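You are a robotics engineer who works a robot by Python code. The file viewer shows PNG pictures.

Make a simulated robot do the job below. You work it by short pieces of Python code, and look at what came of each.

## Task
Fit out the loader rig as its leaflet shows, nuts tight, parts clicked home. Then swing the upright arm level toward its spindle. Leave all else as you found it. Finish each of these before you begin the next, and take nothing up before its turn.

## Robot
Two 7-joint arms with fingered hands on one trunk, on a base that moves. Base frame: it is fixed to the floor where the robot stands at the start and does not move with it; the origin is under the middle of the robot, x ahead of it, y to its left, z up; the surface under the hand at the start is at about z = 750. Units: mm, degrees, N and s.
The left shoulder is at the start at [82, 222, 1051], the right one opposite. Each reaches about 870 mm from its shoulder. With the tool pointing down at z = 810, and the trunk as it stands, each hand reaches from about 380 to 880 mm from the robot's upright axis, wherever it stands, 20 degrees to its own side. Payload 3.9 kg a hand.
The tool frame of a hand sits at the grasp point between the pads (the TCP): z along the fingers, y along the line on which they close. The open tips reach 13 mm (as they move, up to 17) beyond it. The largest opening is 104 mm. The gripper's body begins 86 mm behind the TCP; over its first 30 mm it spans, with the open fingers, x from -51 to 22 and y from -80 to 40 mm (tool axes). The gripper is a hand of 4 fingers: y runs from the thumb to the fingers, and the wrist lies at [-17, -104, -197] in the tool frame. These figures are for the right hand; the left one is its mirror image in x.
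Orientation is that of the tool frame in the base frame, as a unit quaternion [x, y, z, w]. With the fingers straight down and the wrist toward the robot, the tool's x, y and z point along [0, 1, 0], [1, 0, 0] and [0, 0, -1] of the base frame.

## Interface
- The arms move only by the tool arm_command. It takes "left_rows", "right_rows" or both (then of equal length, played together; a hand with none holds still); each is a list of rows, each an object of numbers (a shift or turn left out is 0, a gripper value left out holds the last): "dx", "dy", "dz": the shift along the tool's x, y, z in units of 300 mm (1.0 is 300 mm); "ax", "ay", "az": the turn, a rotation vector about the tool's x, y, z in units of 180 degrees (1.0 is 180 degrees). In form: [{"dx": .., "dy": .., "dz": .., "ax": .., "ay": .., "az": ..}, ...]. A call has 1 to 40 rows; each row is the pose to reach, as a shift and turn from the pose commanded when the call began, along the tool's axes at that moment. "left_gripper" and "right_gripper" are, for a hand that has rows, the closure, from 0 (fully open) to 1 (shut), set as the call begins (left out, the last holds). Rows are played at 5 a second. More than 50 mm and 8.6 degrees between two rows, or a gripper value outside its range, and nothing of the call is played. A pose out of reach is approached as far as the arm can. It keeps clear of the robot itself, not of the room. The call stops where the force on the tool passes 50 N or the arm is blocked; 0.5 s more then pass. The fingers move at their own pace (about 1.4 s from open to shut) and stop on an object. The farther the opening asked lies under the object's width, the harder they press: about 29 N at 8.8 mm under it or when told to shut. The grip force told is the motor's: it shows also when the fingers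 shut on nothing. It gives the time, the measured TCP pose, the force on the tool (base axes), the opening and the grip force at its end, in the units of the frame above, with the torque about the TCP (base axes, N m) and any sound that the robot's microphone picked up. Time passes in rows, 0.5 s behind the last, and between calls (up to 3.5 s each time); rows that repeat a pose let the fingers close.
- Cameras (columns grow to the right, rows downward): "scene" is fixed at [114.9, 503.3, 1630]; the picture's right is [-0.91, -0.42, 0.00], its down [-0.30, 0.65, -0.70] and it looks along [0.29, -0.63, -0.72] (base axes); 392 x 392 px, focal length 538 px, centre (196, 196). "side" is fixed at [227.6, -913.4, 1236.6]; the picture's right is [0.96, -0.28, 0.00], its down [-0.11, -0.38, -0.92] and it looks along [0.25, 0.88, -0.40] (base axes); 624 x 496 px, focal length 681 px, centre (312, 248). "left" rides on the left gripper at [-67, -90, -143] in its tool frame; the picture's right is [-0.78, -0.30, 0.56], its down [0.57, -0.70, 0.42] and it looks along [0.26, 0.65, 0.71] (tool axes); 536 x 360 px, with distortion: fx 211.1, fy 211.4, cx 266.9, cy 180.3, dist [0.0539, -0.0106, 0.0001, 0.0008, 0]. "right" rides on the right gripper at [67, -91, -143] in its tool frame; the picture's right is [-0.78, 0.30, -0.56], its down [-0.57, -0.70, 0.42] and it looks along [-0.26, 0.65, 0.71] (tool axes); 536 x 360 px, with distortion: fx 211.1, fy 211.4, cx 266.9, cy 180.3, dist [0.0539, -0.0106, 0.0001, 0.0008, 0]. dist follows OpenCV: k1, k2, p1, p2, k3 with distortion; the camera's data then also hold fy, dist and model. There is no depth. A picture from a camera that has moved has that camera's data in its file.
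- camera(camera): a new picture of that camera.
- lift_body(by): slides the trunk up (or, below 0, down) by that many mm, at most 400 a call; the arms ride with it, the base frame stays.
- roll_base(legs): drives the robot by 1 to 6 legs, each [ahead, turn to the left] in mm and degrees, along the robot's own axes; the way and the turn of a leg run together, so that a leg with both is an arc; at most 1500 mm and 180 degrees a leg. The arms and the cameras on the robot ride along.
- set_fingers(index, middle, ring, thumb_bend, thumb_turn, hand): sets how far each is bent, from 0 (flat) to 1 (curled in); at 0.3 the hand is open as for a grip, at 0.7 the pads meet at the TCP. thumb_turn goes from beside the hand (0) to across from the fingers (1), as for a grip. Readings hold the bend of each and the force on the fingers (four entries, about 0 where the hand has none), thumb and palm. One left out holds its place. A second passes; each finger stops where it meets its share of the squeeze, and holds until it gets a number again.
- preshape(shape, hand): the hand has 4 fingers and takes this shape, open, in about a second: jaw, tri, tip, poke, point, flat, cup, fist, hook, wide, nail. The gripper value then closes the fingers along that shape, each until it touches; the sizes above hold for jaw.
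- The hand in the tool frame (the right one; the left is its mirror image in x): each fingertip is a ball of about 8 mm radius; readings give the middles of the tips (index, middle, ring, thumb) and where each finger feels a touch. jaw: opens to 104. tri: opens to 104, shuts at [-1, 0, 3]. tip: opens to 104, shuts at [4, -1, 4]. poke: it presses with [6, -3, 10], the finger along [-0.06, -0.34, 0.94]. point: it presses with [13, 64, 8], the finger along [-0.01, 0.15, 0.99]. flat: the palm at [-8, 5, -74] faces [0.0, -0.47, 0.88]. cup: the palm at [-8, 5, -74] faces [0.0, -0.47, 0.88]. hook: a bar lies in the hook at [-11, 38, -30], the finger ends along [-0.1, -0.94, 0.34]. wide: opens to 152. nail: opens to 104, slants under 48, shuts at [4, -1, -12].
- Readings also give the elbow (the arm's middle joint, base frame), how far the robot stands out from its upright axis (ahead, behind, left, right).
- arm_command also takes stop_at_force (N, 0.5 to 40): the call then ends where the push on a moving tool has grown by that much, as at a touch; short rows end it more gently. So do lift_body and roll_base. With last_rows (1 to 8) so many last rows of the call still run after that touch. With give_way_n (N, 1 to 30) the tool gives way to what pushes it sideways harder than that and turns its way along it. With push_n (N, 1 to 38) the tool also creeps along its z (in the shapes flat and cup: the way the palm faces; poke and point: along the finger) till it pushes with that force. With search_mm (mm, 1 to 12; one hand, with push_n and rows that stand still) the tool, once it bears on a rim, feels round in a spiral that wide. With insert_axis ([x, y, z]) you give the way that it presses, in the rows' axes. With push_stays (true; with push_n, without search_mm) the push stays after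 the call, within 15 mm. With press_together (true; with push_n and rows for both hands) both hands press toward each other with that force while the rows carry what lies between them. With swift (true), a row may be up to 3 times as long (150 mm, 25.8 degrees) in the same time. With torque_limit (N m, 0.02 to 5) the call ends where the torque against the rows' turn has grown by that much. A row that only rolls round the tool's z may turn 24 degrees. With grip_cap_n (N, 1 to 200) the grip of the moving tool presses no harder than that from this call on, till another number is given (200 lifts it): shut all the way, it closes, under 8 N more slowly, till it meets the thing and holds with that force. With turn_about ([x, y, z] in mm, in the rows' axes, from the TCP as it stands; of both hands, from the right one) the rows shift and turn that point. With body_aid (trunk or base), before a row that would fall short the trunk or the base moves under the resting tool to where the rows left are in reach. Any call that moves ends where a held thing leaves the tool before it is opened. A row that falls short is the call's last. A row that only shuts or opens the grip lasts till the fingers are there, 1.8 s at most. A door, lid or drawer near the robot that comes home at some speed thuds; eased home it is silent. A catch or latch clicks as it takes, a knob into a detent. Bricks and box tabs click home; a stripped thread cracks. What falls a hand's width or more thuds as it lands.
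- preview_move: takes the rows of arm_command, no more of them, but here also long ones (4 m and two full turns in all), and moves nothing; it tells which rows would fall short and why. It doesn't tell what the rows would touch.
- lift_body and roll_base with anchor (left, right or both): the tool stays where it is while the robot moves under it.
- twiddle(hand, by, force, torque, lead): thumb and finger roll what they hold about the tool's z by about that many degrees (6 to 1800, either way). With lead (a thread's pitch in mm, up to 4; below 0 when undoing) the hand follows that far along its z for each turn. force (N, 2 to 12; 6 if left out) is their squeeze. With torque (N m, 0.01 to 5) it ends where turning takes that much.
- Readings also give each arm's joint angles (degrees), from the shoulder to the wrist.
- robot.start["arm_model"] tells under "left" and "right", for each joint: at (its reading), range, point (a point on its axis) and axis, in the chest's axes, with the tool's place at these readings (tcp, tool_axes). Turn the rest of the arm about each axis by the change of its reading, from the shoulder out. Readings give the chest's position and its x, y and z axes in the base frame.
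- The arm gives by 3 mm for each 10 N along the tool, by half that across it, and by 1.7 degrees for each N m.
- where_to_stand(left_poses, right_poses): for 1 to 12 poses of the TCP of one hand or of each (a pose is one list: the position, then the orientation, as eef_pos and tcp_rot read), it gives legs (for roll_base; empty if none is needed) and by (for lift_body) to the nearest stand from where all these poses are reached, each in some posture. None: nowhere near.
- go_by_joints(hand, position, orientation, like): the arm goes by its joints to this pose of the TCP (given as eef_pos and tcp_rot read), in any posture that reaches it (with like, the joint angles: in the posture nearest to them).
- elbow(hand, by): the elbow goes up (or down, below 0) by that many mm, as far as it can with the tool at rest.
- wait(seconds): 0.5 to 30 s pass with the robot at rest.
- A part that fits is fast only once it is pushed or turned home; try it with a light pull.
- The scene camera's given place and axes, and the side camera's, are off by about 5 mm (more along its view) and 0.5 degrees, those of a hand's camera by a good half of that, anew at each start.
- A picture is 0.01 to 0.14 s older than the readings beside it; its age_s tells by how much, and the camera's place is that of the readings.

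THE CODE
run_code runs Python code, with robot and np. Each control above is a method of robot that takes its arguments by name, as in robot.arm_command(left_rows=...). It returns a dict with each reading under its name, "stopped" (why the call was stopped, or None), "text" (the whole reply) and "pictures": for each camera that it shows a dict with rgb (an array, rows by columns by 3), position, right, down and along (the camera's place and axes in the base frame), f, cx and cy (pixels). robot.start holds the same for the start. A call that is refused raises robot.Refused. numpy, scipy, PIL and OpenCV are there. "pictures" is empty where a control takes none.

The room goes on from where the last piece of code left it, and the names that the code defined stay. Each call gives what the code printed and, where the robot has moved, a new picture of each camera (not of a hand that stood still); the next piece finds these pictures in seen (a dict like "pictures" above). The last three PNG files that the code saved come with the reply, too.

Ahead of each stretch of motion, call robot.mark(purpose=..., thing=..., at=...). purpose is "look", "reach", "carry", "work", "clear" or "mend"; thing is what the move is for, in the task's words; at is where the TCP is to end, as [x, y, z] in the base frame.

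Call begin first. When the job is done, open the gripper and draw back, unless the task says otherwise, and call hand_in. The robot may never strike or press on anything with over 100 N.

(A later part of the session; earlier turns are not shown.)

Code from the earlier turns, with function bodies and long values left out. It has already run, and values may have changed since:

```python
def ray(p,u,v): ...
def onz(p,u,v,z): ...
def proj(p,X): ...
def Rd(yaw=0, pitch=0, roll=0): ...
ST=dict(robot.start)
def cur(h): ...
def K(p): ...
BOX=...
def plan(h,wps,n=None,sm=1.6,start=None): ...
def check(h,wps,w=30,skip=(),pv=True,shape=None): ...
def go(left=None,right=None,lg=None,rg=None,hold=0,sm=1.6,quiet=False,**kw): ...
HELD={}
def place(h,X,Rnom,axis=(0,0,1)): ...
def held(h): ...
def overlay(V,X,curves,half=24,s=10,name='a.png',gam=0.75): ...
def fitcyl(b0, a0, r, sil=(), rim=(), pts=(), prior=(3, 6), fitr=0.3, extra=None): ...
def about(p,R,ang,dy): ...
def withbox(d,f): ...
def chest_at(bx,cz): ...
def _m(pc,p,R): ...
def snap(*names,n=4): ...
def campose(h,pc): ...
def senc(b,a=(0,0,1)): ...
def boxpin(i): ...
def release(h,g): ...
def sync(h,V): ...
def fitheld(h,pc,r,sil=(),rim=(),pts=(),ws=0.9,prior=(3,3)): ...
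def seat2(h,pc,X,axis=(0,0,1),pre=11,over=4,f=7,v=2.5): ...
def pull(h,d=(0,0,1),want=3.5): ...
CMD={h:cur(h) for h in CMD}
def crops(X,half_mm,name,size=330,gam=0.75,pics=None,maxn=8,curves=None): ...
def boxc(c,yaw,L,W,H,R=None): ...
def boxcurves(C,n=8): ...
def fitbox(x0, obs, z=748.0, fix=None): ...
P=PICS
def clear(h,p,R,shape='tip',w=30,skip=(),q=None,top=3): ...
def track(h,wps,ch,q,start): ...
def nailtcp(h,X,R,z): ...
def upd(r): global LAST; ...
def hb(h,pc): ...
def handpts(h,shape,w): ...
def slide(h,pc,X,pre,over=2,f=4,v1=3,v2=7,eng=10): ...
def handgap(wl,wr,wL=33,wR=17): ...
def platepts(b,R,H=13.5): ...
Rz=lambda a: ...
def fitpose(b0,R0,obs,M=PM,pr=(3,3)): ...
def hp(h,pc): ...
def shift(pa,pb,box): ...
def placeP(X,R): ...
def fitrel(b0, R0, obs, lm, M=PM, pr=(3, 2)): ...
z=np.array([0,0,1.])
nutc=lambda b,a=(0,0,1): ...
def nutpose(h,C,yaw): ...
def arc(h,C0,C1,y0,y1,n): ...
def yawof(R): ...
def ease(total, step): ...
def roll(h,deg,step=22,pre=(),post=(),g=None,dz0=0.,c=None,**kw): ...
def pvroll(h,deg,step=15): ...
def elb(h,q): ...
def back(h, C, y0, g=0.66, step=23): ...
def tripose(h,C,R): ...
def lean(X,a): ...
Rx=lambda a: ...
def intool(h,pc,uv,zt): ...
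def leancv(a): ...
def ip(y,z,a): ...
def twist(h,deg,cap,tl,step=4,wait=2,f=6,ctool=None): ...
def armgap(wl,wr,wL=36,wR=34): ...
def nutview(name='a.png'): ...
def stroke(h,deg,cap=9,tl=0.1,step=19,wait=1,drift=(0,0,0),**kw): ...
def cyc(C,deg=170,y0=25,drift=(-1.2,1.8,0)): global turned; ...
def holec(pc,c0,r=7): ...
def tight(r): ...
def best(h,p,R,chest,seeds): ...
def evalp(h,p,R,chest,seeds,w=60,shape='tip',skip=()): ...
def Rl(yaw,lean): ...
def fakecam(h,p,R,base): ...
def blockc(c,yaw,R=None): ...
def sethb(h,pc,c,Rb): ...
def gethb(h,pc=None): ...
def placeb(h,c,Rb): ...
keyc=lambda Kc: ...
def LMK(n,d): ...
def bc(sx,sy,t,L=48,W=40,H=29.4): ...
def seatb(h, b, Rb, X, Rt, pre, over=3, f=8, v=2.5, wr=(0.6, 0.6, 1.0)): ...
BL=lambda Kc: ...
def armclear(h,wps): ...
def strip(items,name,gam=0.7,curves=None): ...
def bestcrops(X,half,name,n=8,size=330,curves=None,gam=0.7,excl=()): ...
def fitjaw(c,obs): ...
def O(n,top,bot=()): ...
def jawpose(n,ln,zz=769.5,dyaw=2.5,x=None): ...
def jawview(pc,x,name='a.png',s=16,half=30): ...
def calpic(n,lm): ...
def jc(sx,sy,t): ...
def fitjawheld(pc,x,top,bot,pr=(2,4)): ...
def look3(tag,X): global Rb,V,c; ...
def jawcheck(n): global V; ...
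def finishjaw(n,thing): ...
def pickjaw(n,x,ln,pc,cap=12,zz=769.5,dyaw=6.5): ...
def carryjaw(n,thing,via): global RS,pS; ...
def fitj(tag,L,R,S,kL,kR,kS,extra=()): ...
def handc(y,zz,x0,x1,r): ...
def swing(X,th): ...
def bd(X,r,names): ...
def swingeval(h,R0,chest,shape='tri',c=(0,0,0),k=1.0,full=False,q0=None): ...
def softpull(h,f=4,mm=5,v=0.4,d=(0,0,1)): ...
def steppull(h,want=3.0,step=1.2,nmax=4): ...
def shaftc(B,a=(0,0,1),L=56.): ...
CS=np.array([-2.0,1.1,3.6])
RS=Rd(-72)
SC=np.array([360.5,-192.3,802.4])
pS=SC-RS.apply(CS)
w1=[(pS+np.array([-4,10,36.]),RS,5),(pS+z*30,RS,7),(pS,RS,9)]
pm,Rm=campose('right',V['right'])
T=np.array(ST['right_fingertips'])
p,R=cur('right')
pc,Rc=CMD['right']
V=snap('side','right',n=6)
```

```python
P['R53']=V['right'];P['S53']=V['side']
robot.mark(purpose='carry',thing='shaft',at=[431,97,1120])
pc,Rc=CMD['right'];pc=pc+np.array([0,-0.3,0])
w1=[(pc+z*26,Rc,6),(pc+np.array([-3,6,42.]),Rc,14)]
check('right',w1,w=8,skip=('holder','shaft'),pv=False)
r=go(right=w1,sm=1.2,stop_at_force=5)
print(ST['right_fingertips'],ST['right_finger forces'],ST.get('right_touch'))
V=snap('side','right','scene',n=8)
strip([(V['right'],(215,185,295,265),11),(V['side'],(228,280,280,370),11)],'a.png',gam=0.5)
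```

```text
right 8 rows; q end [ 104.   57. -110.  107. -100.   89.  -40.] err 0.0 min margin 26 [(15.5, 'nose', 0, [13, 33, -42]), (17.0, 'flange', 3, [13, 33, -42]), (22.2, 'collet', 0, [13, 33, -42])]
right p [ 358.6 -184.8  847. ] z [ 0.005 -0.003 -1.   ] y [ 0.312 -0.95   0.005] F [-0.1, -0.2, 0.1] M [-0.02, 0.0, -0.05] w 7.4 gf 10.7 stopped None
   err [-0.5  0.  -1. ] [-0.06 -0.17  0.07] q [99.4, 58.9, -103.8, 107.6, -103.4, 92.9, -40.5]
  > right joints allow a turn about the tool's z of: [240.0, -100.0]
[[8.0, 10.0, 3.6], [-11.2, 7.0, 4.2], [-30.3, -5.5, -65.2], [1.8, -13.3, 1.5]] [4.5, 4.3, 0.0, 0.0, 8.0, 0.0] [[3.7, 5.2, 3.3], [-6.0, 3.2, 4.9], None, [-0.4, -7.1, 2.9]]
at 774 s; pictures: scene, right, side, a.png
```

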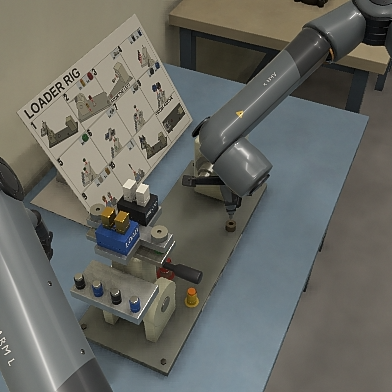

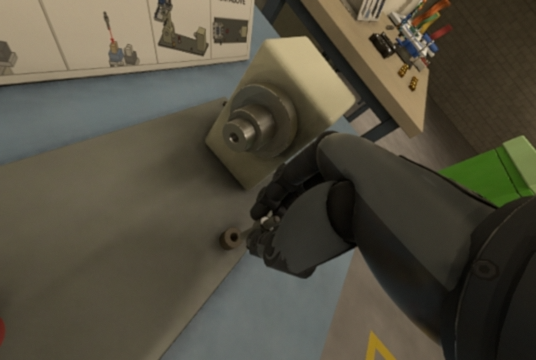

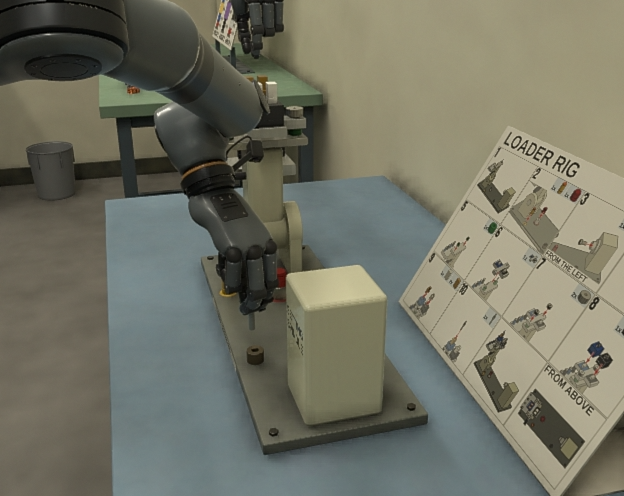

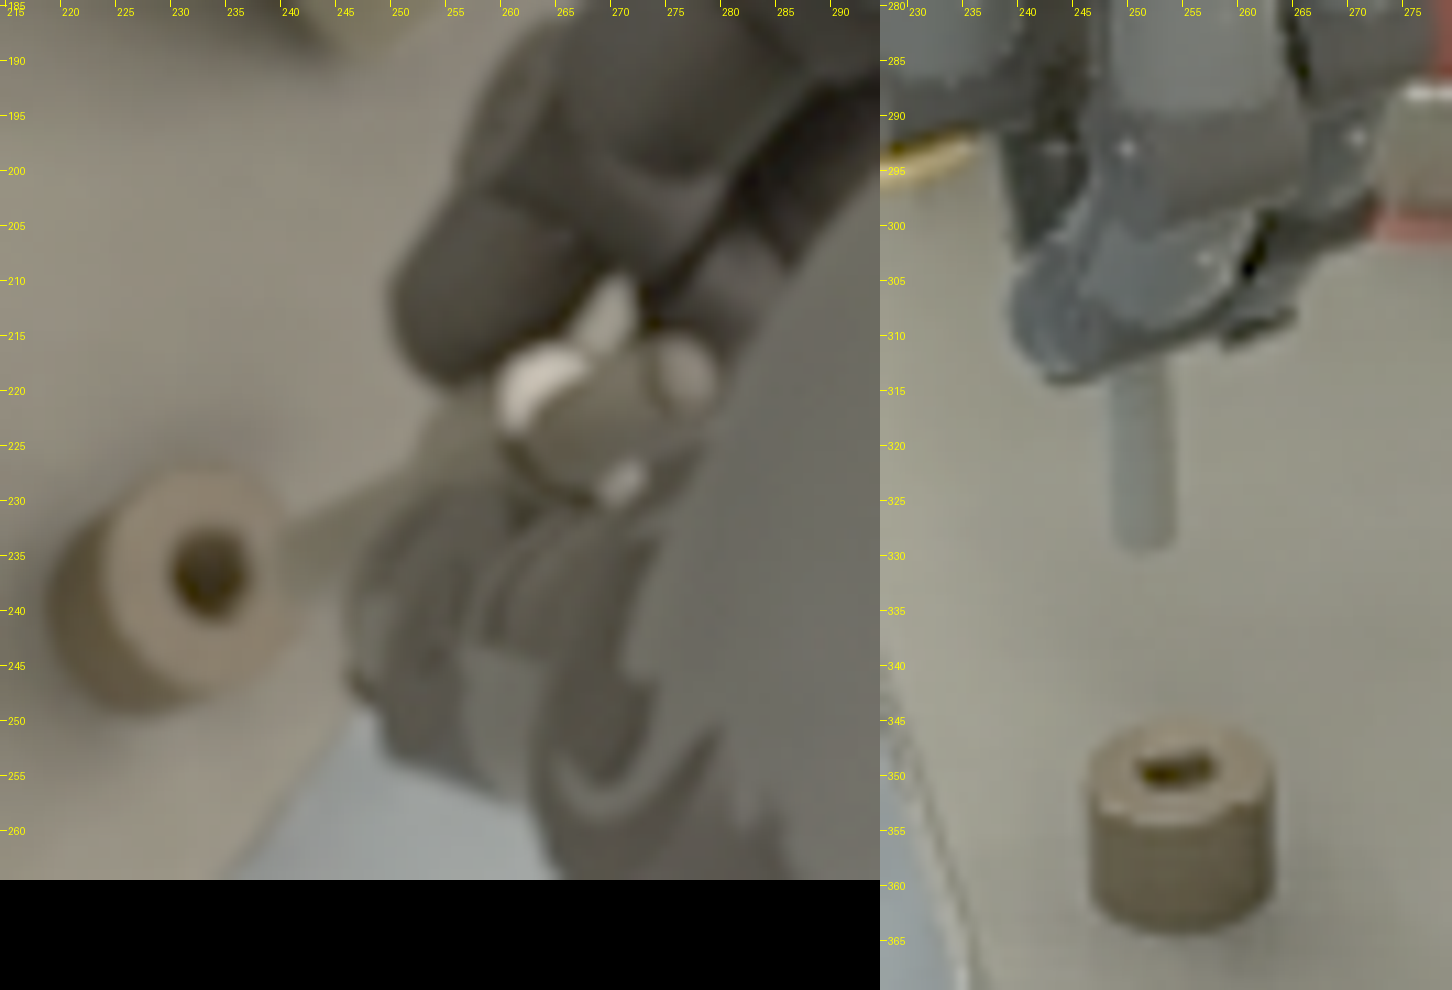

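```python
P['R54']=V['right'];P['S54']=V['side']
pm,Rm=campose('right',V['right']);print(pm,cur('right')[0])
o,d=ray(K(V['side']),251.5,328.2);t=(-185.2-o[1])/d[1];Bs=o+t*d;print('bottom',Bs)
for uv,dz in (((275.8,218.6),14.3),((266.5,223.5),1.0)):
    X=onz(K(V['right']),*uv,pm[2]+dz);print(X.round(1),Rm.inv().apply(X-pm).round(1))
B0=np.array([Bs[0],-185.2,Bs[2]])
overlay({k:V[k] for k in('side','right')},B0+z*25,shaftc(B0,(0,0,1),pm[2]+14.3-B0[2]),half=30,s=12)
print('L',pm[2]+14.3-B0[2])
```

```text
[ 359.71354114 -185.01335169  847.53312944] [ 358.6 -184.8  847. ]
bottom [ 359.11155561 -185.2         805.45432238]
[ 359.5 -185.5  861.8] [ -0.3   0.5 -14.3]
[ 359.4 -185.5  848.5] [-0.4  0.3 -1. ]
L 56.37880705235534
at 774 s; pictures: a.png
```

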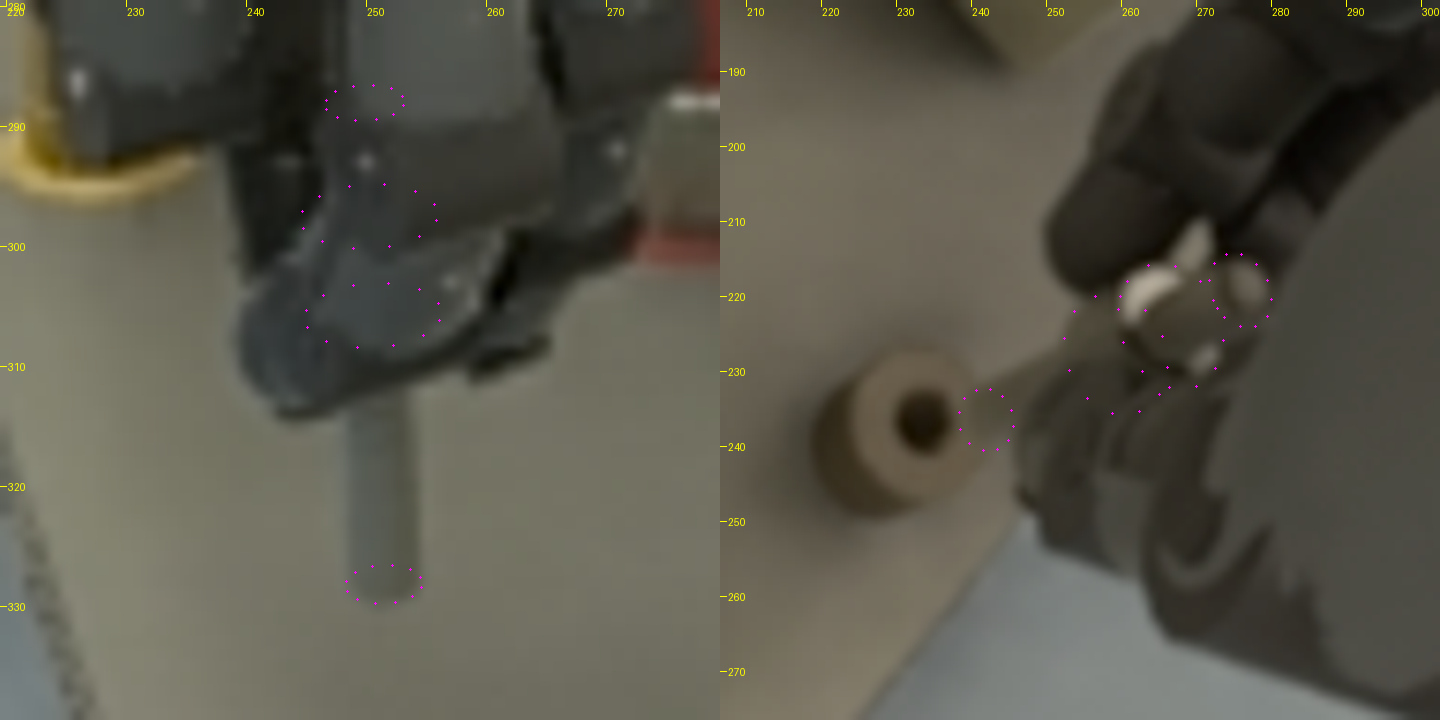

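```python
HELD['right']=dict(b=np.array([-0.6,0.3,42.0]),a=np.array([0,0,-1.]))
SX=np.array([430.2,96.8,1039.2]);RP=Rd(-10)
pP,RP=place('right',SX+z*37,RP);print(pP)
wr=[(np.array([352,-165,930.]),Rd(-62)),(np.array([372,-90,1090.]),Rd(-35)),(np.array([400,0,1140.]),Rd(-20)),(pP+np.array([0,-5,16.]),RP,36),(pP,RP,10)]
check('right',wr,w=8,skip=('holder','shaft'))
print(armclear('right',wr))
print(armgap([(CMD['left'][0],CMD['left'][1])],wr,33,8))
for p,R in plan('right',wr):
    b=p+R.apply(HELD['right']['b']);print(b.round(),min((round(float(np.linalg.norm(np.maximum(0,np.maximum(np.array(lo)-b,b-np.array(hi))))-4),1),n) for n,(lo,hi) in BOX.items() if n not in('shaft',)))
```

```text
[ 430.00874658   97.44297911 1118.2       ]
right 15 rows; q end [ 126.   34.  -91.   72.  -86.   82. -107.] err 0.0 min margin 22 [(28.2, 'flange', 0, [13, 33, -42]), (28.4, 'nose', 0, [13, 33, -42]), (33.4, 'collet', 0, [12, 28, -30]), (38.5, 'Jb1', 14, [7, 12, 4])]
every row is in reach
right fingertips at the last pose, as now bent (base frame): [[444.0, 103.0, 1116.0], [437.0, 85.0, 1115.0], [422.0, 68.0, 1184.0], [420.0, 100.0, 1117.0]]
[(97, 'UNon'), (112, 'Jw1'), (131, 'Jw1'), (152, 'Jw1'), (175, 'Jw1'), (198, 'Jw1'), (221, 'Jw1'), (234, 'Jw1'), (244, 'Jw1'), (248, 'Jw1'), (244, 'Jw1'), (238, 'Jb2'), (230, 'Jb2'), (223, 'Jb2'), (221, 'Jb2')]
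[270. 253. 237. 223. 212. 208. 206. 192. 176. 153. 125.  99.  85.  81.  80.]
[ 358. -182.  818.] (33.1, 'holder')
[ 355. -174.  853.] (68.0, 'collet')
[ 354. -162.  893.] (77.0, 'collet')
[ 357. -145.  932.] (99.2, 'collet')
[ 362. -127.  970.] (131.0, 'collet')
[ 367. -110. 1008.] (121.6, 'wing')
[ 373.  -89. 1042.] (104.8, 'wing')
[ 382.  -57. 1066.] (78.8, 'UNon')
[ 393.  -22. 1086.] (52.5, 'Jw1')
[ 404.   12. 1096.] (29.6, 'Jw1')
[ 415.   45. 1095.] (23.9, 'Jw1')
[ 425.   76. 1093.] (23.8, 'Jb2')
[ 430.   93. 1087.] (16.0, 'Jb2')
[ 430.   96. 1079.] (8.7, 'Jb2')
[ 430.   97. 1076.] (6.2, 'Jb2')
at 774 s; pictures: scene, side
```

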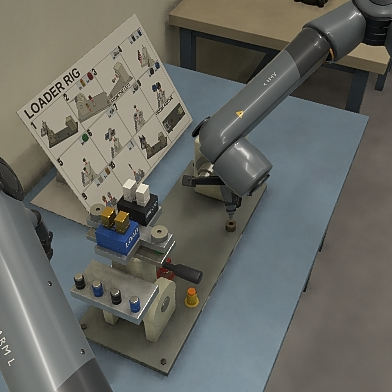

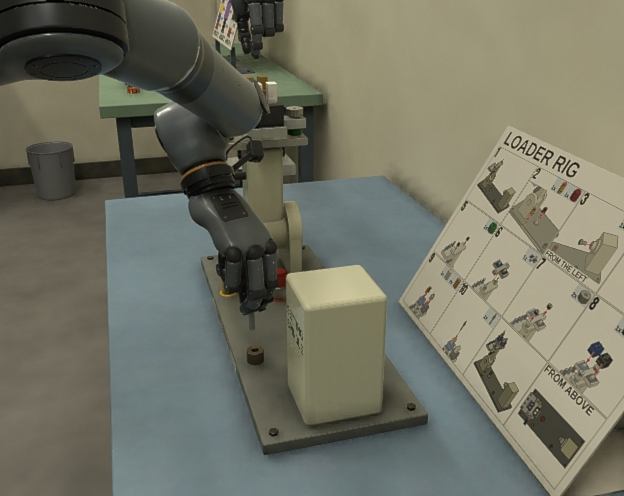

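```python
robot.mark(purpose='carry',thing='shaft',at=pP.round(1).tolist())
r=go(right=wr)
print(ST['right_fingertips'],ST['right_finger forces'],ST.get('right_touch'),ST['chest position'])
V=snap('side','right','left','scene',n=8)
b,a=held('right');print(b,a)
JC=[]
for c in ((441.1,96.8),(419.1,96.8)):
    JC.append(np.array([[c[0]+sx*6.3,c[1]+sy*9.1,zz] for sx in(-1,1) for sy in(-1,1) for zz in(1039.2,1066.7)]))
overlay({k:V[k] for k in('side','right','left')},SX+z*35,shaftc(b,a,56.4)+JC,half=26,s=12)
```

```text
right p [ 431.3   95.9 1118.3] z [-0.001  0.002 -1.   ] y [ 0.984 -0.179 -0.002] F [0.4, -0.6, -0.1] M [0.01, 0.01, -0.01] w 5.0 gf 14.2 stopped None
   err [ 1.3 -1.5  0.1] [ 0.09  0.07 -0.3 ] q [121.6, 33.6, -84.0, 71.2, -91.6, 86.5, -106.9]
  > right joints allow a turn about the tool's z of: [50.0, -60.0]
[[8.1, 9.7, 3.2], [-11.2, 7.0, 4.2], [-30.3, -5.5, -65.2], [-0.5, -12.3, 1.6]] [6.8, 6.5, 0.1, 0.0, 11.8, 0.0] [[5.3, 6.4, 3.1], [-5.9, 4.2, 4.2], None, [-0.8, -6.1, 1.8]] [-131.2, -1.0, 1098.7]
[ 431.43406775   95.32049293 1076.29885481] [ 0.0012811  -0.00153492  0.999998  ]
at 777 s; pictures: scene, right, side, a.png
```

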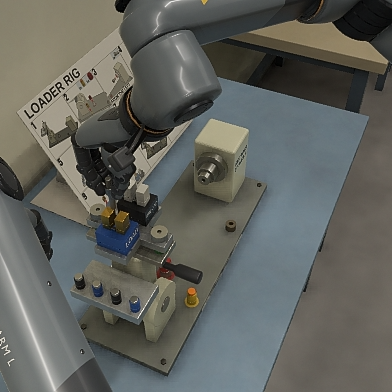

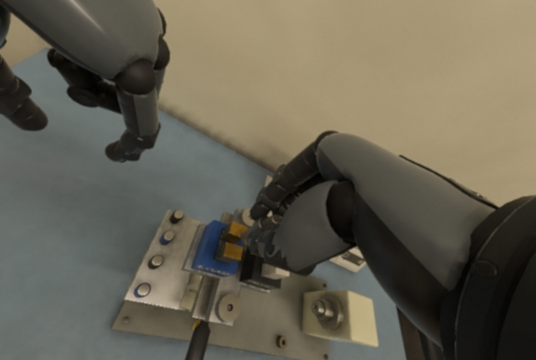

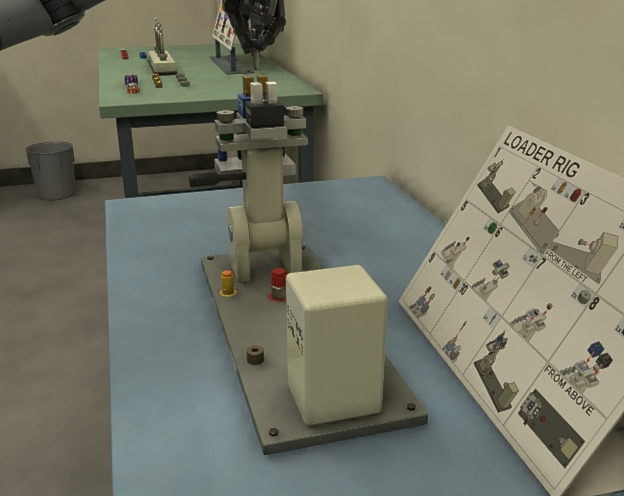

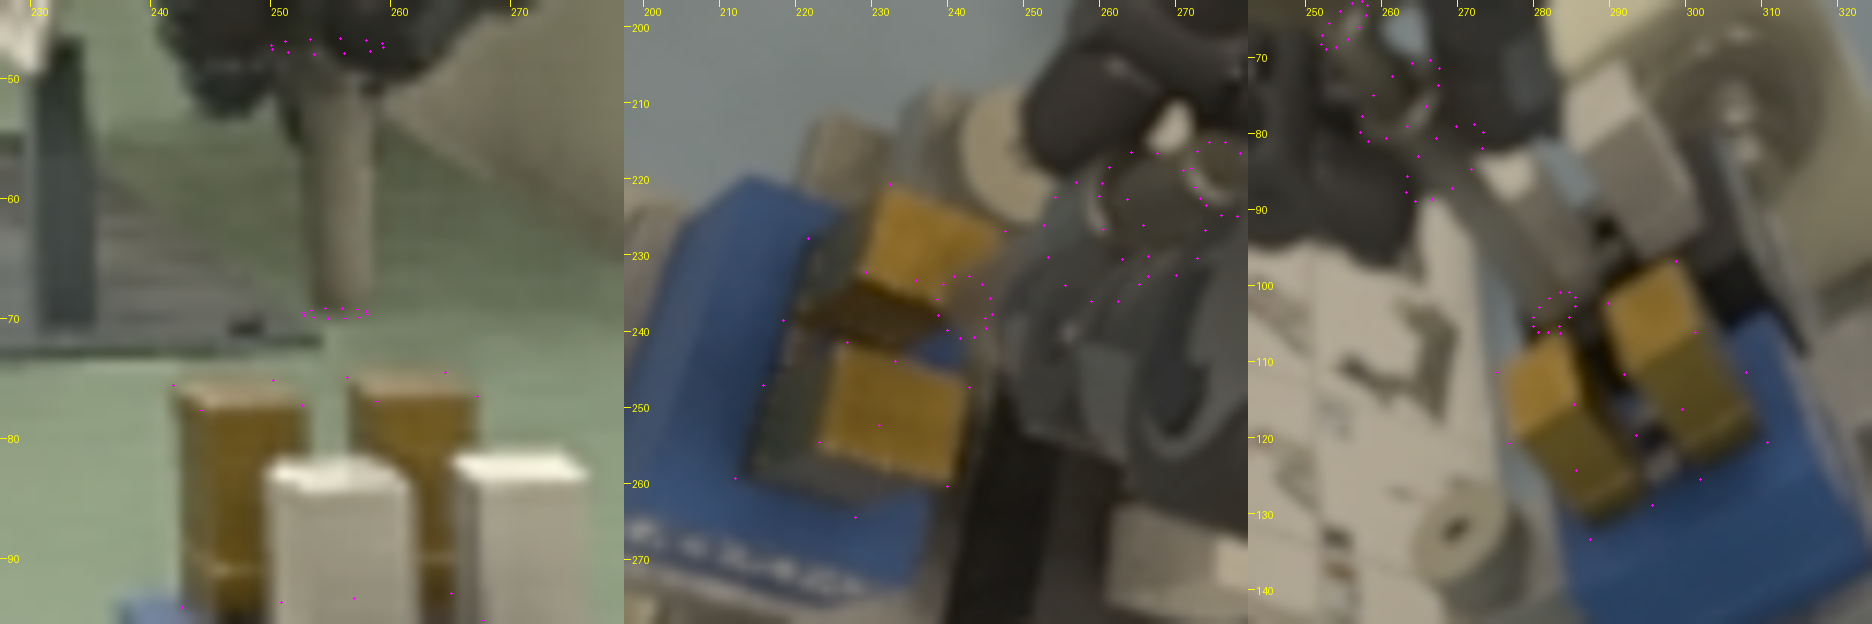

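```python
P['R55']=V['right'];P['S55']=V['side'];P['L55']=V['left'];P['C55']=V['scene']
strip([(V['side'],(236,40,276,100),16),(V['left'],(255,72,315,137),15)],'a.png',gam=0.6)
strip([(V['right'],(208,205,288,270),15),(V['scene'],(98,188,136,240),16)],'b.png',gam=0.6)
```

```text
at 777 s; pictures: a.png, b.png
```

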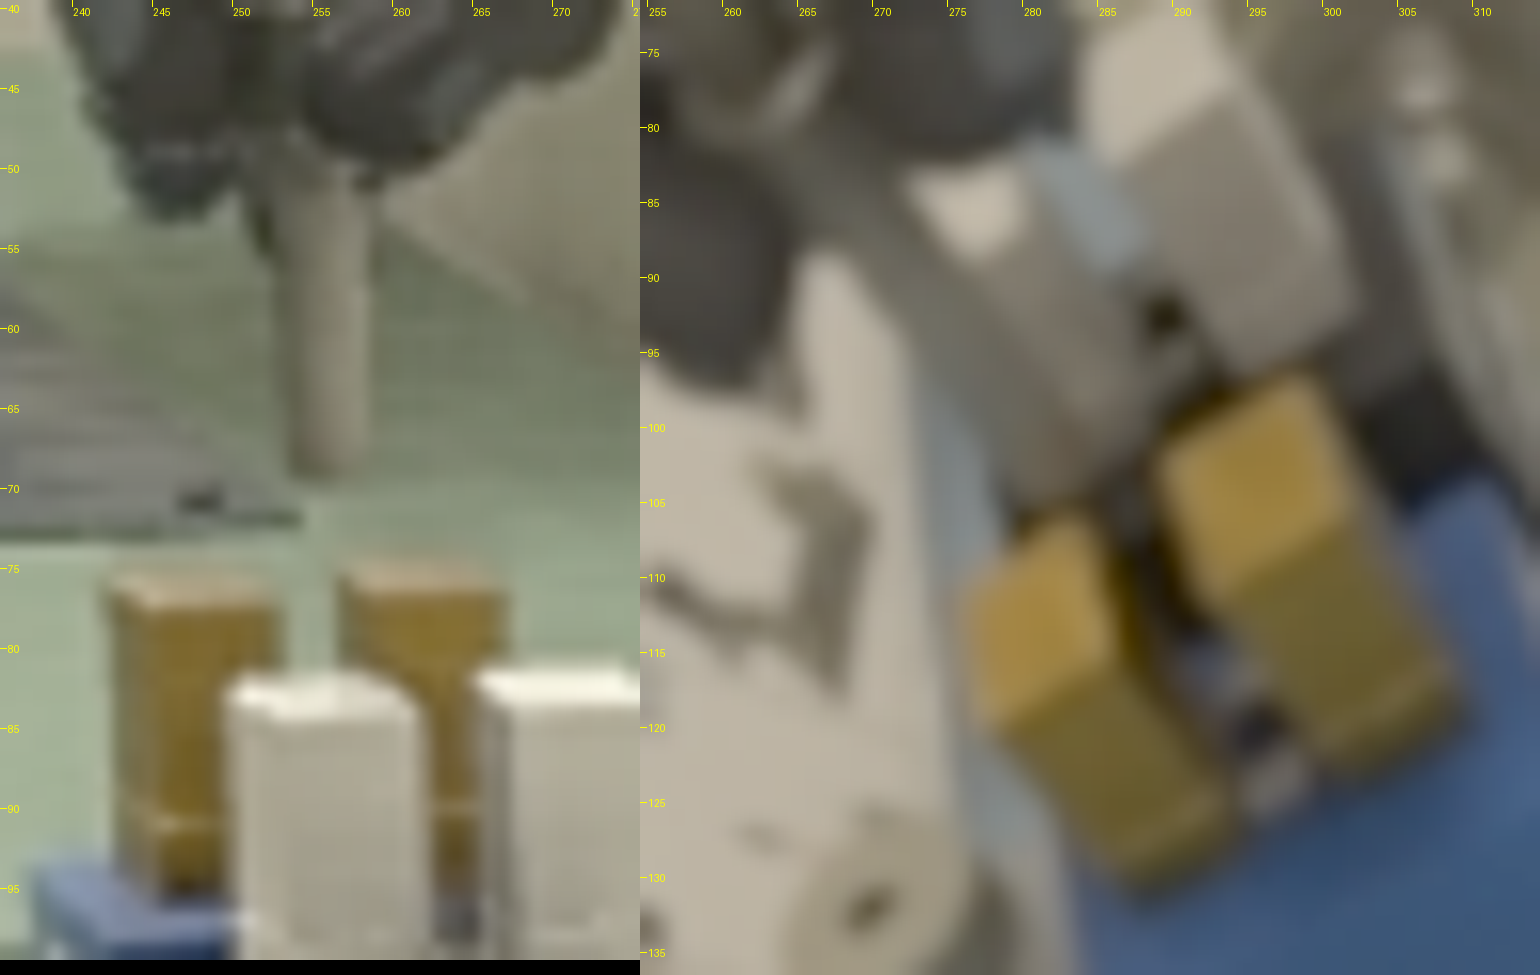

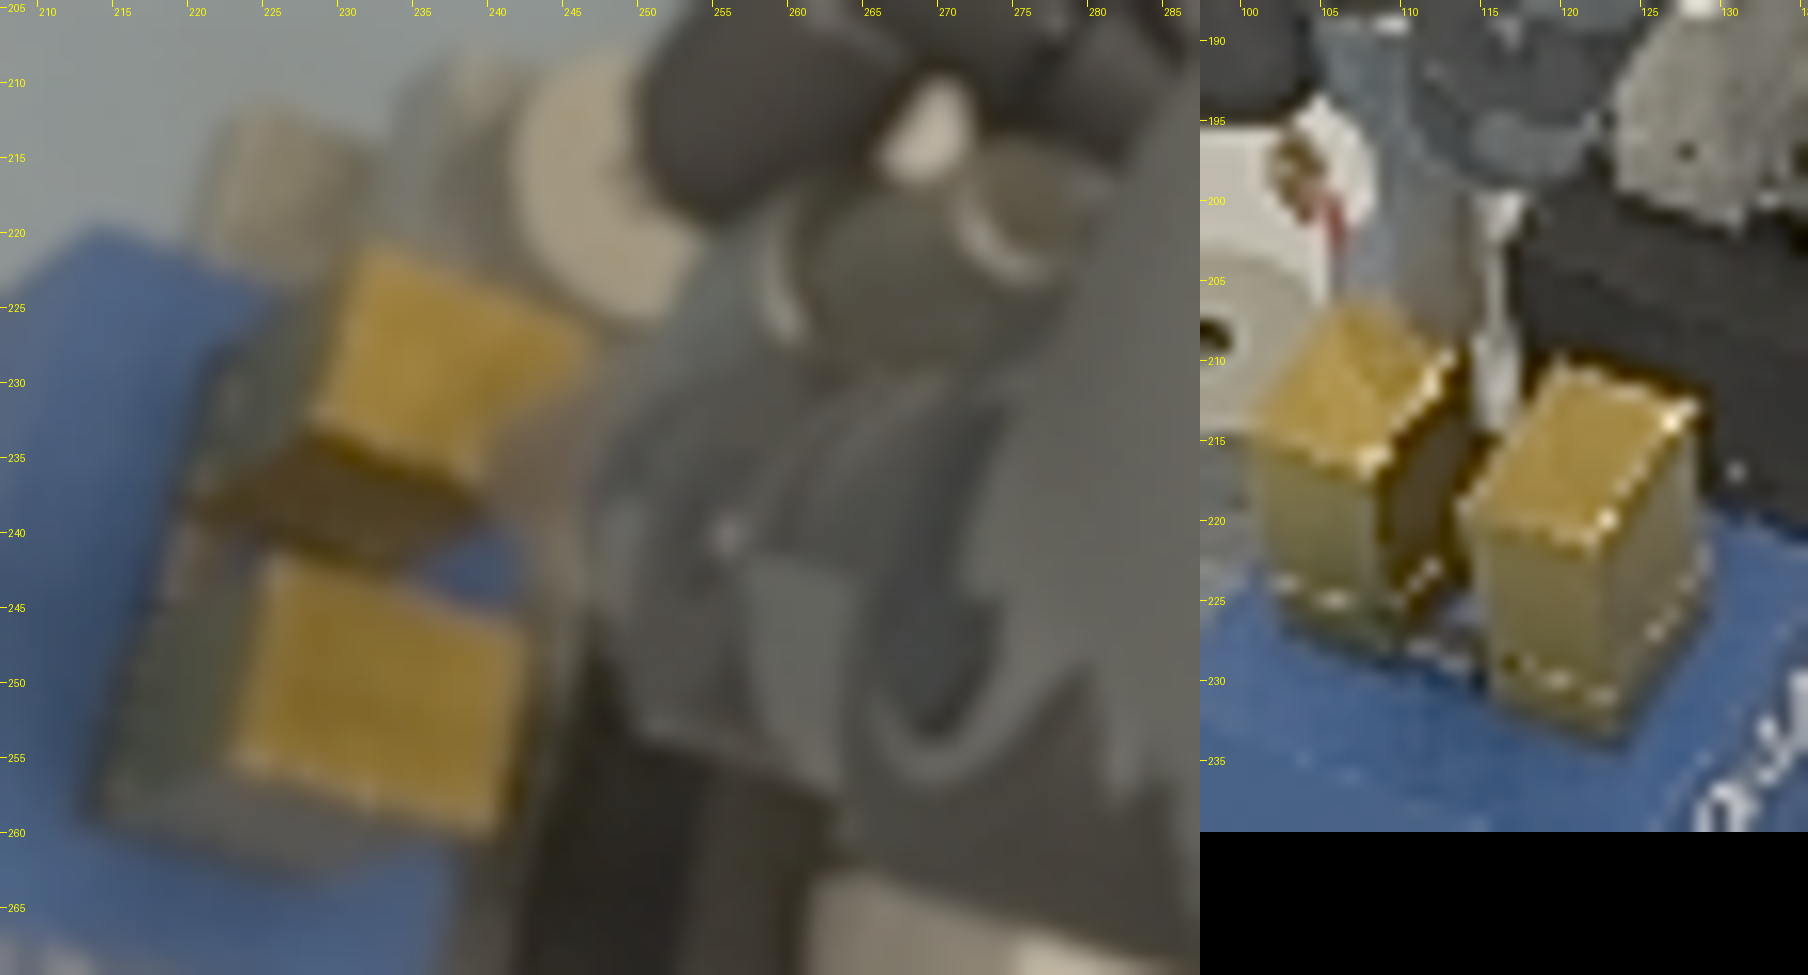

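```python
def jc(j,sx,sy,zz=1066.7): return ({1:441.1,2:419.1}[j]+sx*6.3,96.8+sy*9.1,zz)
LM={'R55':[(jc(1,1,1),(231.8,220.7)),(jc(1,1,-1),(247.5,226.7)),(jc(1,-1,1),(228.3,233.0)),(jc(2,1,1),(225.6,241.2)),(jc(2,1,-1),(242.8,246.6)),(jc(2,-1,1),(222.6,255.5)),(jc(2,-1,-1),(240.5,260.3)),(jc(2,-1,1,1039.2),(212.8,259.2))],
'S55':[(jc(2,1,-1),(252.7,77.2)),(jc(2,-1,-1),(244.6,77.6)),(jc(2,-1,1),(242.0,75.4)),(jc(1,-1,1),(256.4,74.9)),(jc(1,1,-1),(267.2,76.5))],
'L55':[(jc(1,1,1),(277.6,120.3)),(jc(1,-1,1),(286.0,115.7)),(jc(1,-1,-1),(283.8,105.2)),(jc(1,1,-1),(275.2,110.8)),(jc(2,1,1),(292.5,111.8)),(jc(2,-1,1),(301.7,106.2)),(jc(2,-1,-1),(298.7,96.0)),(jc(2,1,-1),(289.3,101.3))],
'C55':[(jc(1,-1,1),(108.2,217.3)),(jc(1,1,1),(100.3,214.5)),(jc(1,-1,-1),(113.3,209.0)),(jc(1,1,-1),(106.3,206)),(jc(2,1,1),(113.5,219.0)),(jc(2,-1,1),(122.3,221.7)),(jc(2,-1,-1),(128.5,212.6)),(jc(2,1,-1),(119.8,210.0))]}
OFF={}
for n,l in LM.items():
    d=np.array([np.array(uv)-proj(K(P[n]),np.array(X)) for X,uv in l]);OFF[n]=d.mean(0);print(n,d.mean(0).round(2),d.std(0).round(2))
def c_(n,uv): return (P[n],np.array(uv)-OFF[n])
sil=[c_('S55',u) for u in((252.7,58),(258.7,58),(253.2,67),(258.9,67))]+[c_('L55',u) for u in((268.5,89.5),(272,93.5),(272,83.8),(276.5,89))]+[c_('R55',(243,231.7))]
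rim=[c_('R55',(239.0,236.5))+(0,4),c_('R55',(242,240.3))+(0,4),c_('S55',(256,69.6))+(0,4)]
pts=[c_('R55',(275.8,218.3))+(56.4,),c_('R55',(266,223.3))+(43.3,)]
bb,aa=fitcyl(b,a,4.0,sil,rim,pts,prior=(3,3))
print(bb-SX)
overlay(V,SX+z*50,shaftc(bb,aa,56.4)+JC,half=26,s=9)
```

```text
R55 [-0.34 -0.02] [0.64 0.52]
S55 [ 0.04 -0.11] [0.14 0.07]
L55 [ 0.21 -0.51] [0.43 0.46]
C55 [ 0.09 -0.59] [0.63 0.49]
base [ 431.9   94.8 1076.7] axis [0.009 0.023 1.   ] r 3.87 sd [0.2 0.3 0.3 0.6 0.4 0.2] res [ 0.8  1.9 -0.1  1.8 -1.6 -2.6 -1.4  0.3 -0.2  0.5 -0.2 -0.3 -0.7  0.4  1.4  0.1]
[ 1.68492888 -2.04168284 37.47777788]
at 777 s; pictures: a.png
```

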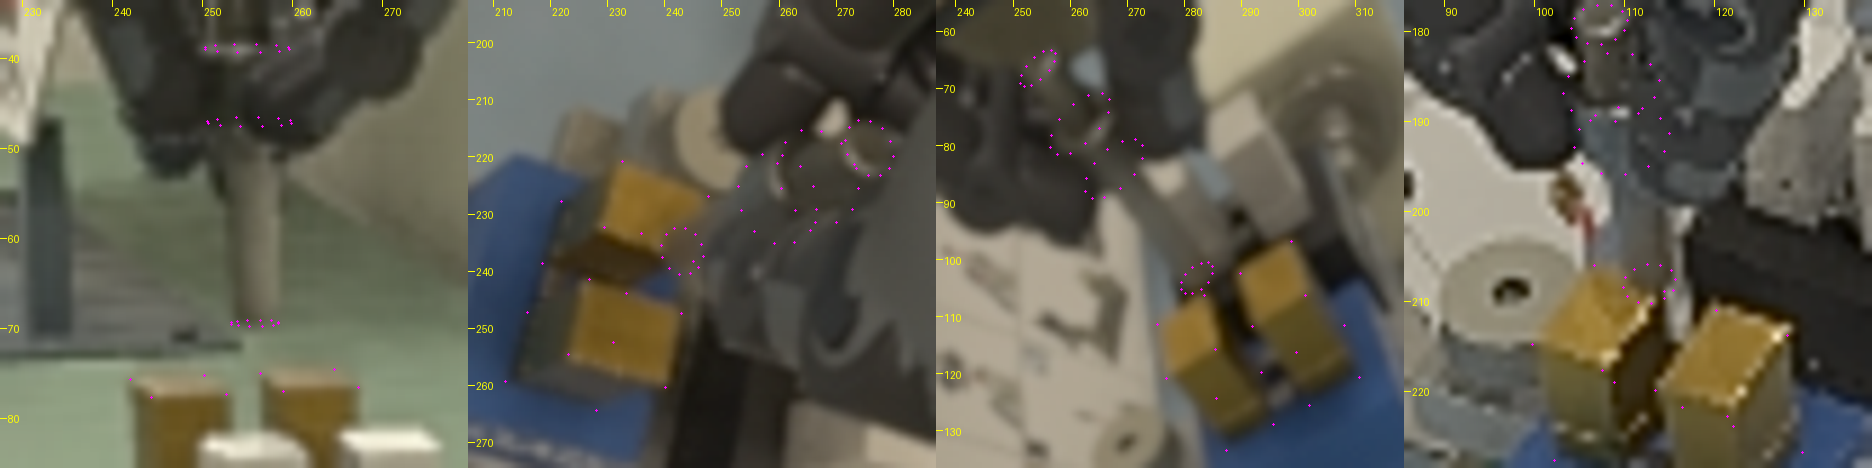

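```python
aa2=np.array([0.004,0.018,1]);aa2/=np.linalg.norm(aa2)
pm,Rm=campose('right',V['right']);print(pm,cur('right')[0],CMD['right'][0])
HELD['right']=dict(b=Rm.inv().apply(bb-pm),a=Rm.inv().apply(aa2));print(HELD['right'])
p,R=place('right',SX,Rm);dp=p-pm;dR=R*Rm.inv();print(dp,np.degrees(dR.as_rotvec()))
pZ=CMD['right'][0]+dp;RZ=dR*CMD['right'][1]
robot.mark(purpose='carry',thing='shaft',at=pZ.round(1).tolist())
r=go(right=[(pZ+z*33,RZ,3),(pZ+z*25,RZ,3),(pZ+z*11,RZ,4)],stop_at_force=3,sm=1.0)
print(ST['right_fingertips'],ST['right_finger forces'],ST.get('right_touch'))
V=snap('side','right','left','scene',n=8)
b,a=held('right');print(b-SX,a)
overlay({k:V[k] for k in('side','right','left')},SX+z*25,shaftc(b,a,56.4)+JC,half=26,s=12)
```

```text
[ 432.05299209   96.27057701 1118.4012477 ] [ 431.3   95.9 1118.3] [ 430.52524795   96.82578746 1118.24      ]
{'b': array([-1.63971841,  0.12923451, 41.7187935 ]), 'a': array([ 0.02134344,  0.00015458, -0.99977219])}
[ -1.85185016   1.29053705 -37.45698087] [ 1.03120717 -0.22915715  0.        ]
right p [ 430.8   98.2 1092.6] z [-0.001  0.02  -1.   ] y [ 0.984 -0.18  -0.005] F [0.6, 0.9, -0.7] M [-0.01, 0.0, 0.03] w 5.0 gf 13.8 stopped None
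   err [2.1 0.1 0.8] [ 0.08  0.26 -0.27] q [119.5, 34.2, -84.7, 74.8, -92.9, 84.1, -103.4]
  > right joints allow a turn about the tool's z of: [60.0, -60.0]
[[8.1, 9.7, 3.2], [-11.2, 7.0, 4.2], [-30.3, -5.5, -65.2], [-0.5, -12.3, 1.6]] [7.4, 6.5, 0.1, 0.0, 11.9, 0.0] [[4.1, 5.9, 3.6], [-7.6, 3.9, 3.6], None, [-0.1, -5.9, 1.2]]
[ 0.38867194  0.59762002 11.65704089] [0.00502533 0.00098857 0.99998688]
at 779 s; pictures: scene, right, side, a.png
```

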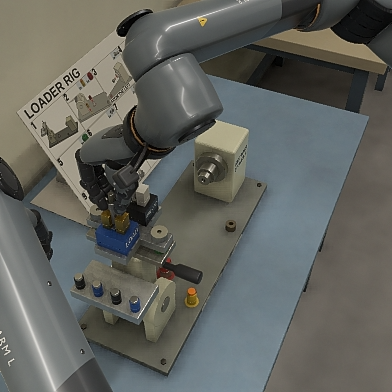

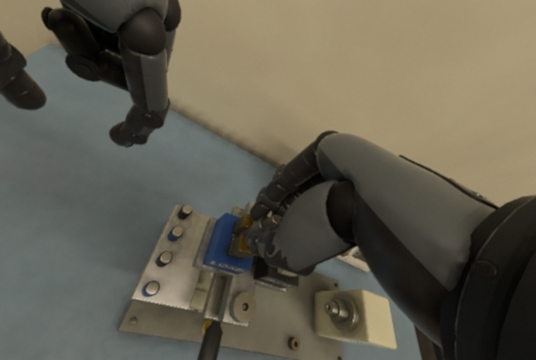

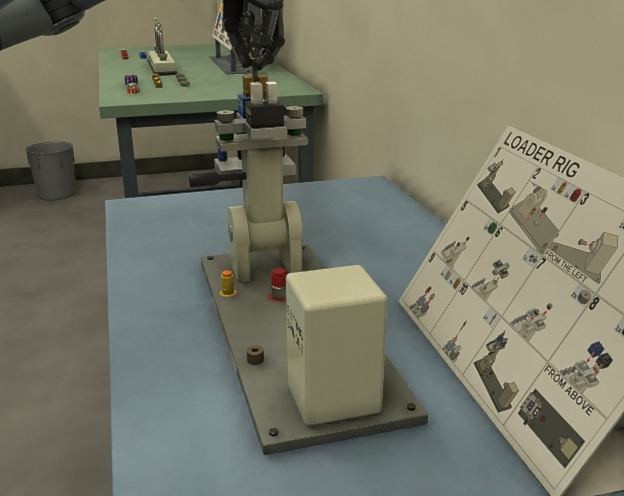

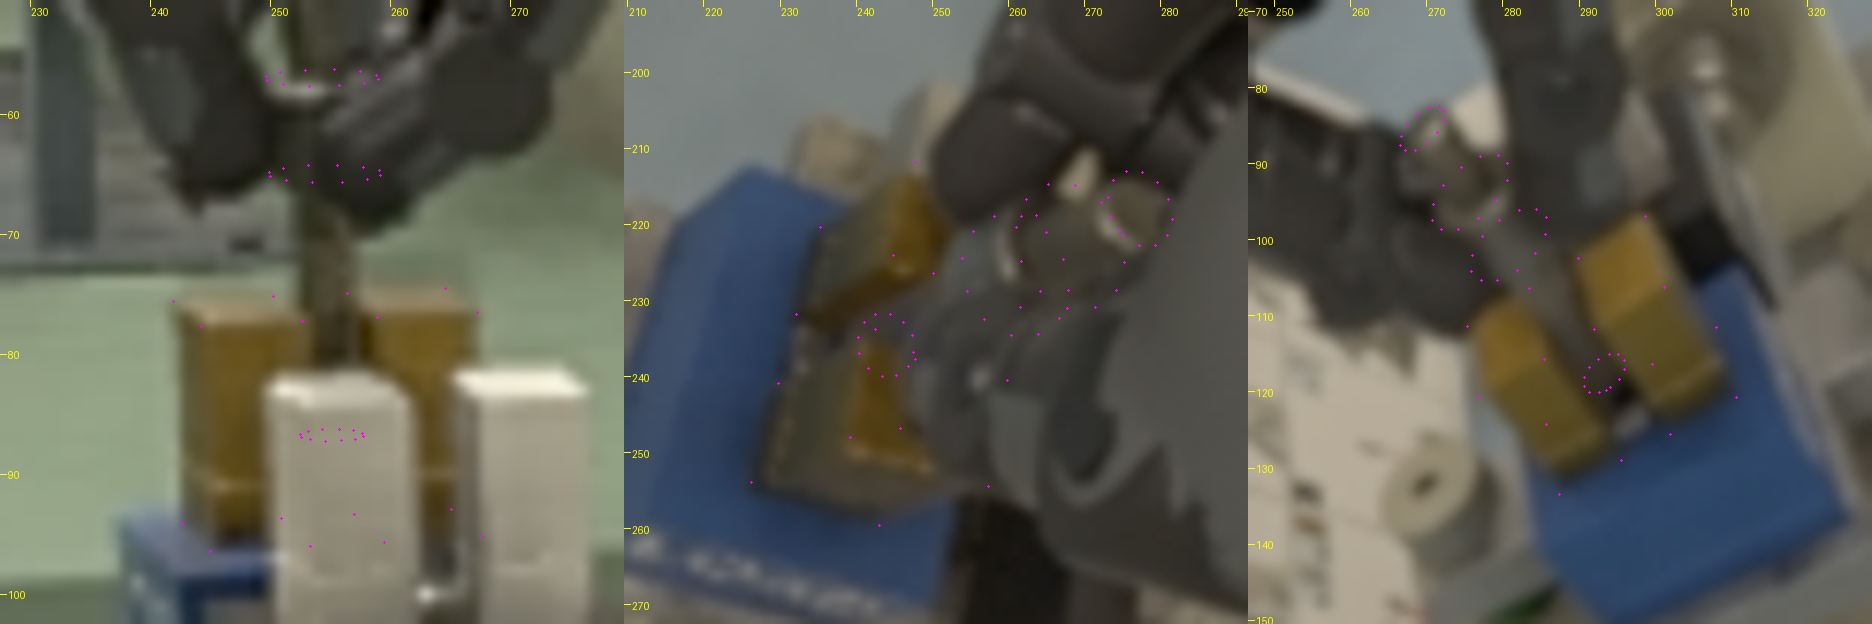

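```python
P['R56']=V['right'];P['S56']=V['side'];P['L56']=V['left']
robot.mark(purpose='work',thing='shaft',at=pZ.round(1).tolist())
pc,Rc=CMD['right']
r=go(right=[(pc+np.array([-0.3,-0.2,-16.0]),Rc,2.2)],stop_at_force=7,sm=1.0)
print(ST['right_fingertips'],ST['right_finger forces'],ST.get('right_touch'))
V=snap('side','right','left','scene',n=8)
b,a=held('right');print(b-SX,a)
overlay({k:V[k] for k in('side','right','left')},SX+z*25,shaftc(b,a,56.4)+JC,half=26,s=12)
```

```text
right p [ 429.6   98.2 1086.7] z [ 0.001  0.024 -1.   ] y [ 0.984 -0.18  -0.004] F [0.7, -0.8, 3.0] M [-0.04, -0.03, 0.0] w 5.9 gf 13.8 stopped stopped in row 7 (right hand): the force on the tool changed by as much as was asked; the commanded pose now lies on the row's line, as far along as the tool got
   err [ 0.4  0.3 10.6] [ 0.28  0.06 -0.16] q [119.1, 34.2, -84.8, 75.3, -93.3, 83.7, -102.8]
  > right joints allow a turn about the tool's z of: [60.0, -60.0]
  > stopped in row 7 (right hand): the force on the tool changed by as much as was asked; the commanded pose now lies on the row's line, as far along as the tool got
[[8.1, 9.7, 3.2], [-11.9, 5.9, 4.1], [-30.3, -5.5, -65.2], [1.0, -11.8, 2.3]] [8.8, 6.3, 0.1, 0.0, 12.2, 0.0] [[5.7, 6.7, 3.6], [-7.0, 3.9, 4.5], None, [0.0, -5.5, 2.0]]
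[-0.73650198  0.76868732  5.75379155] [ 0.00323251 -0.00310934  0.99998994]
at 781 s; pictures: scene, right, side, a.png
```

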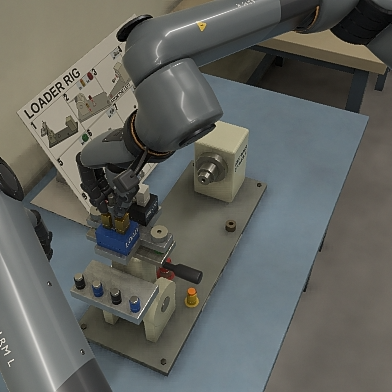

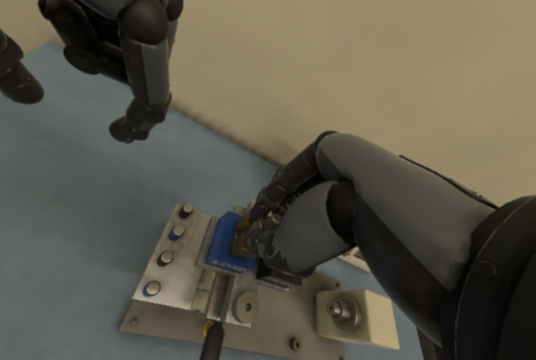

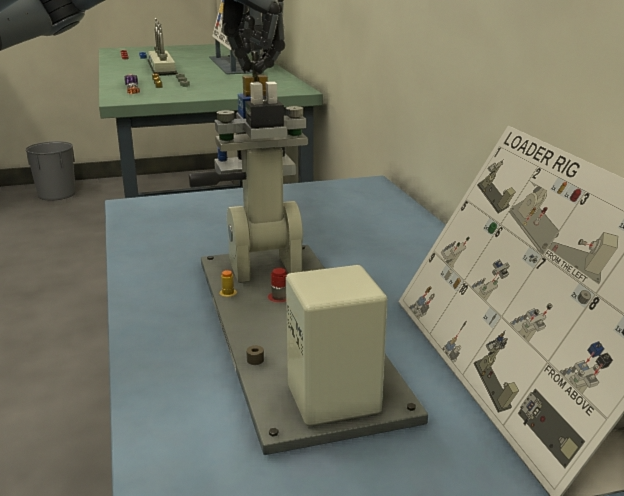

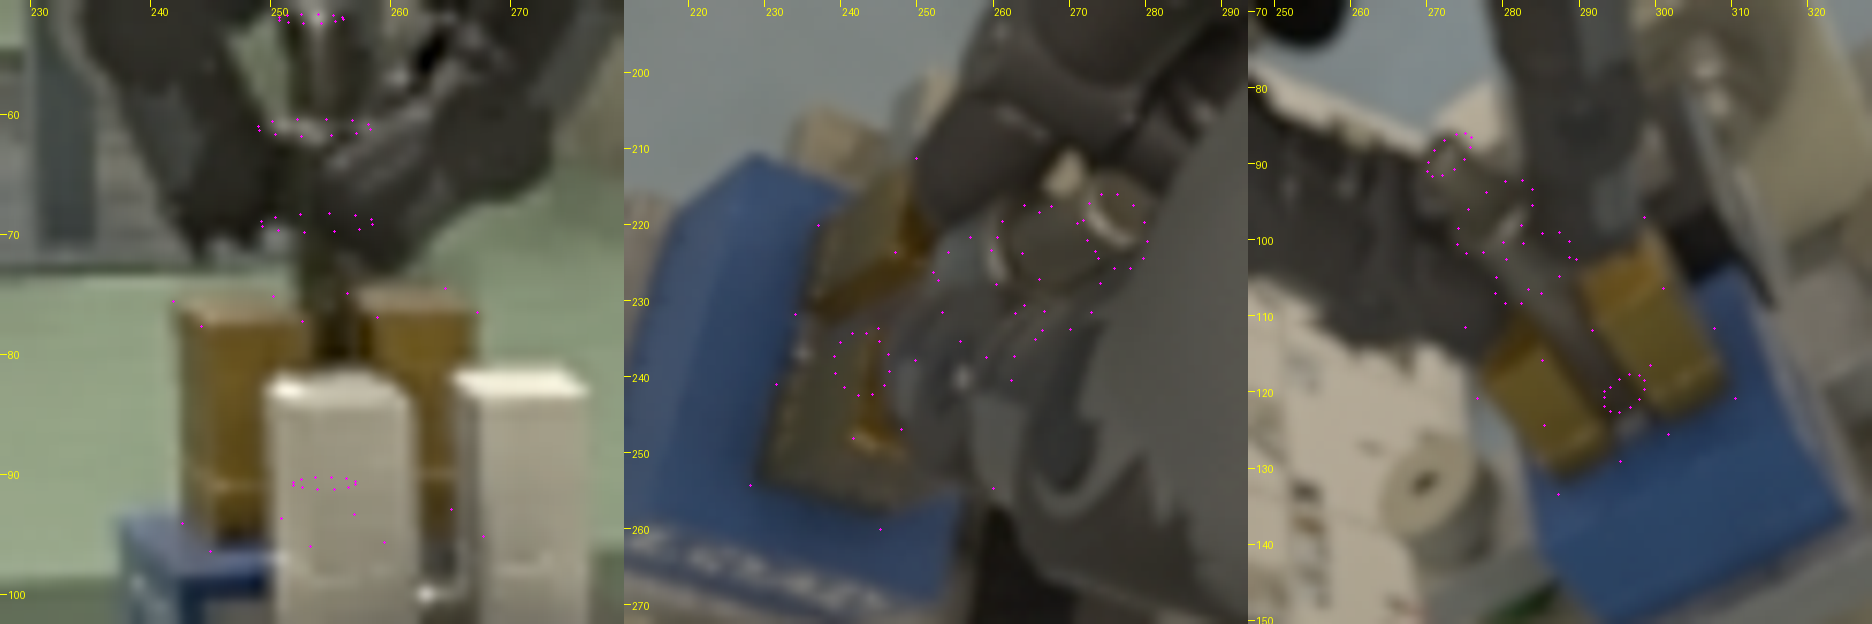

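```python
P['R57']=V['right'];P['S57']=V['side'];P['L57']=V['left'];P['C57']=V['scene']
strip([(P[n],(278,100,312,136),18) for n in('L55','L56','L57')],'a.png',gam=0.5)
strip([(P['R56'],(222,210,262,260),14),(P['R57'],(222,210,262,260),14),(P['C57'],(100,200,132,238),18)],'b.png',gam=0.5)
```

```text
at 781 s; pictures: a.png, b.png
```

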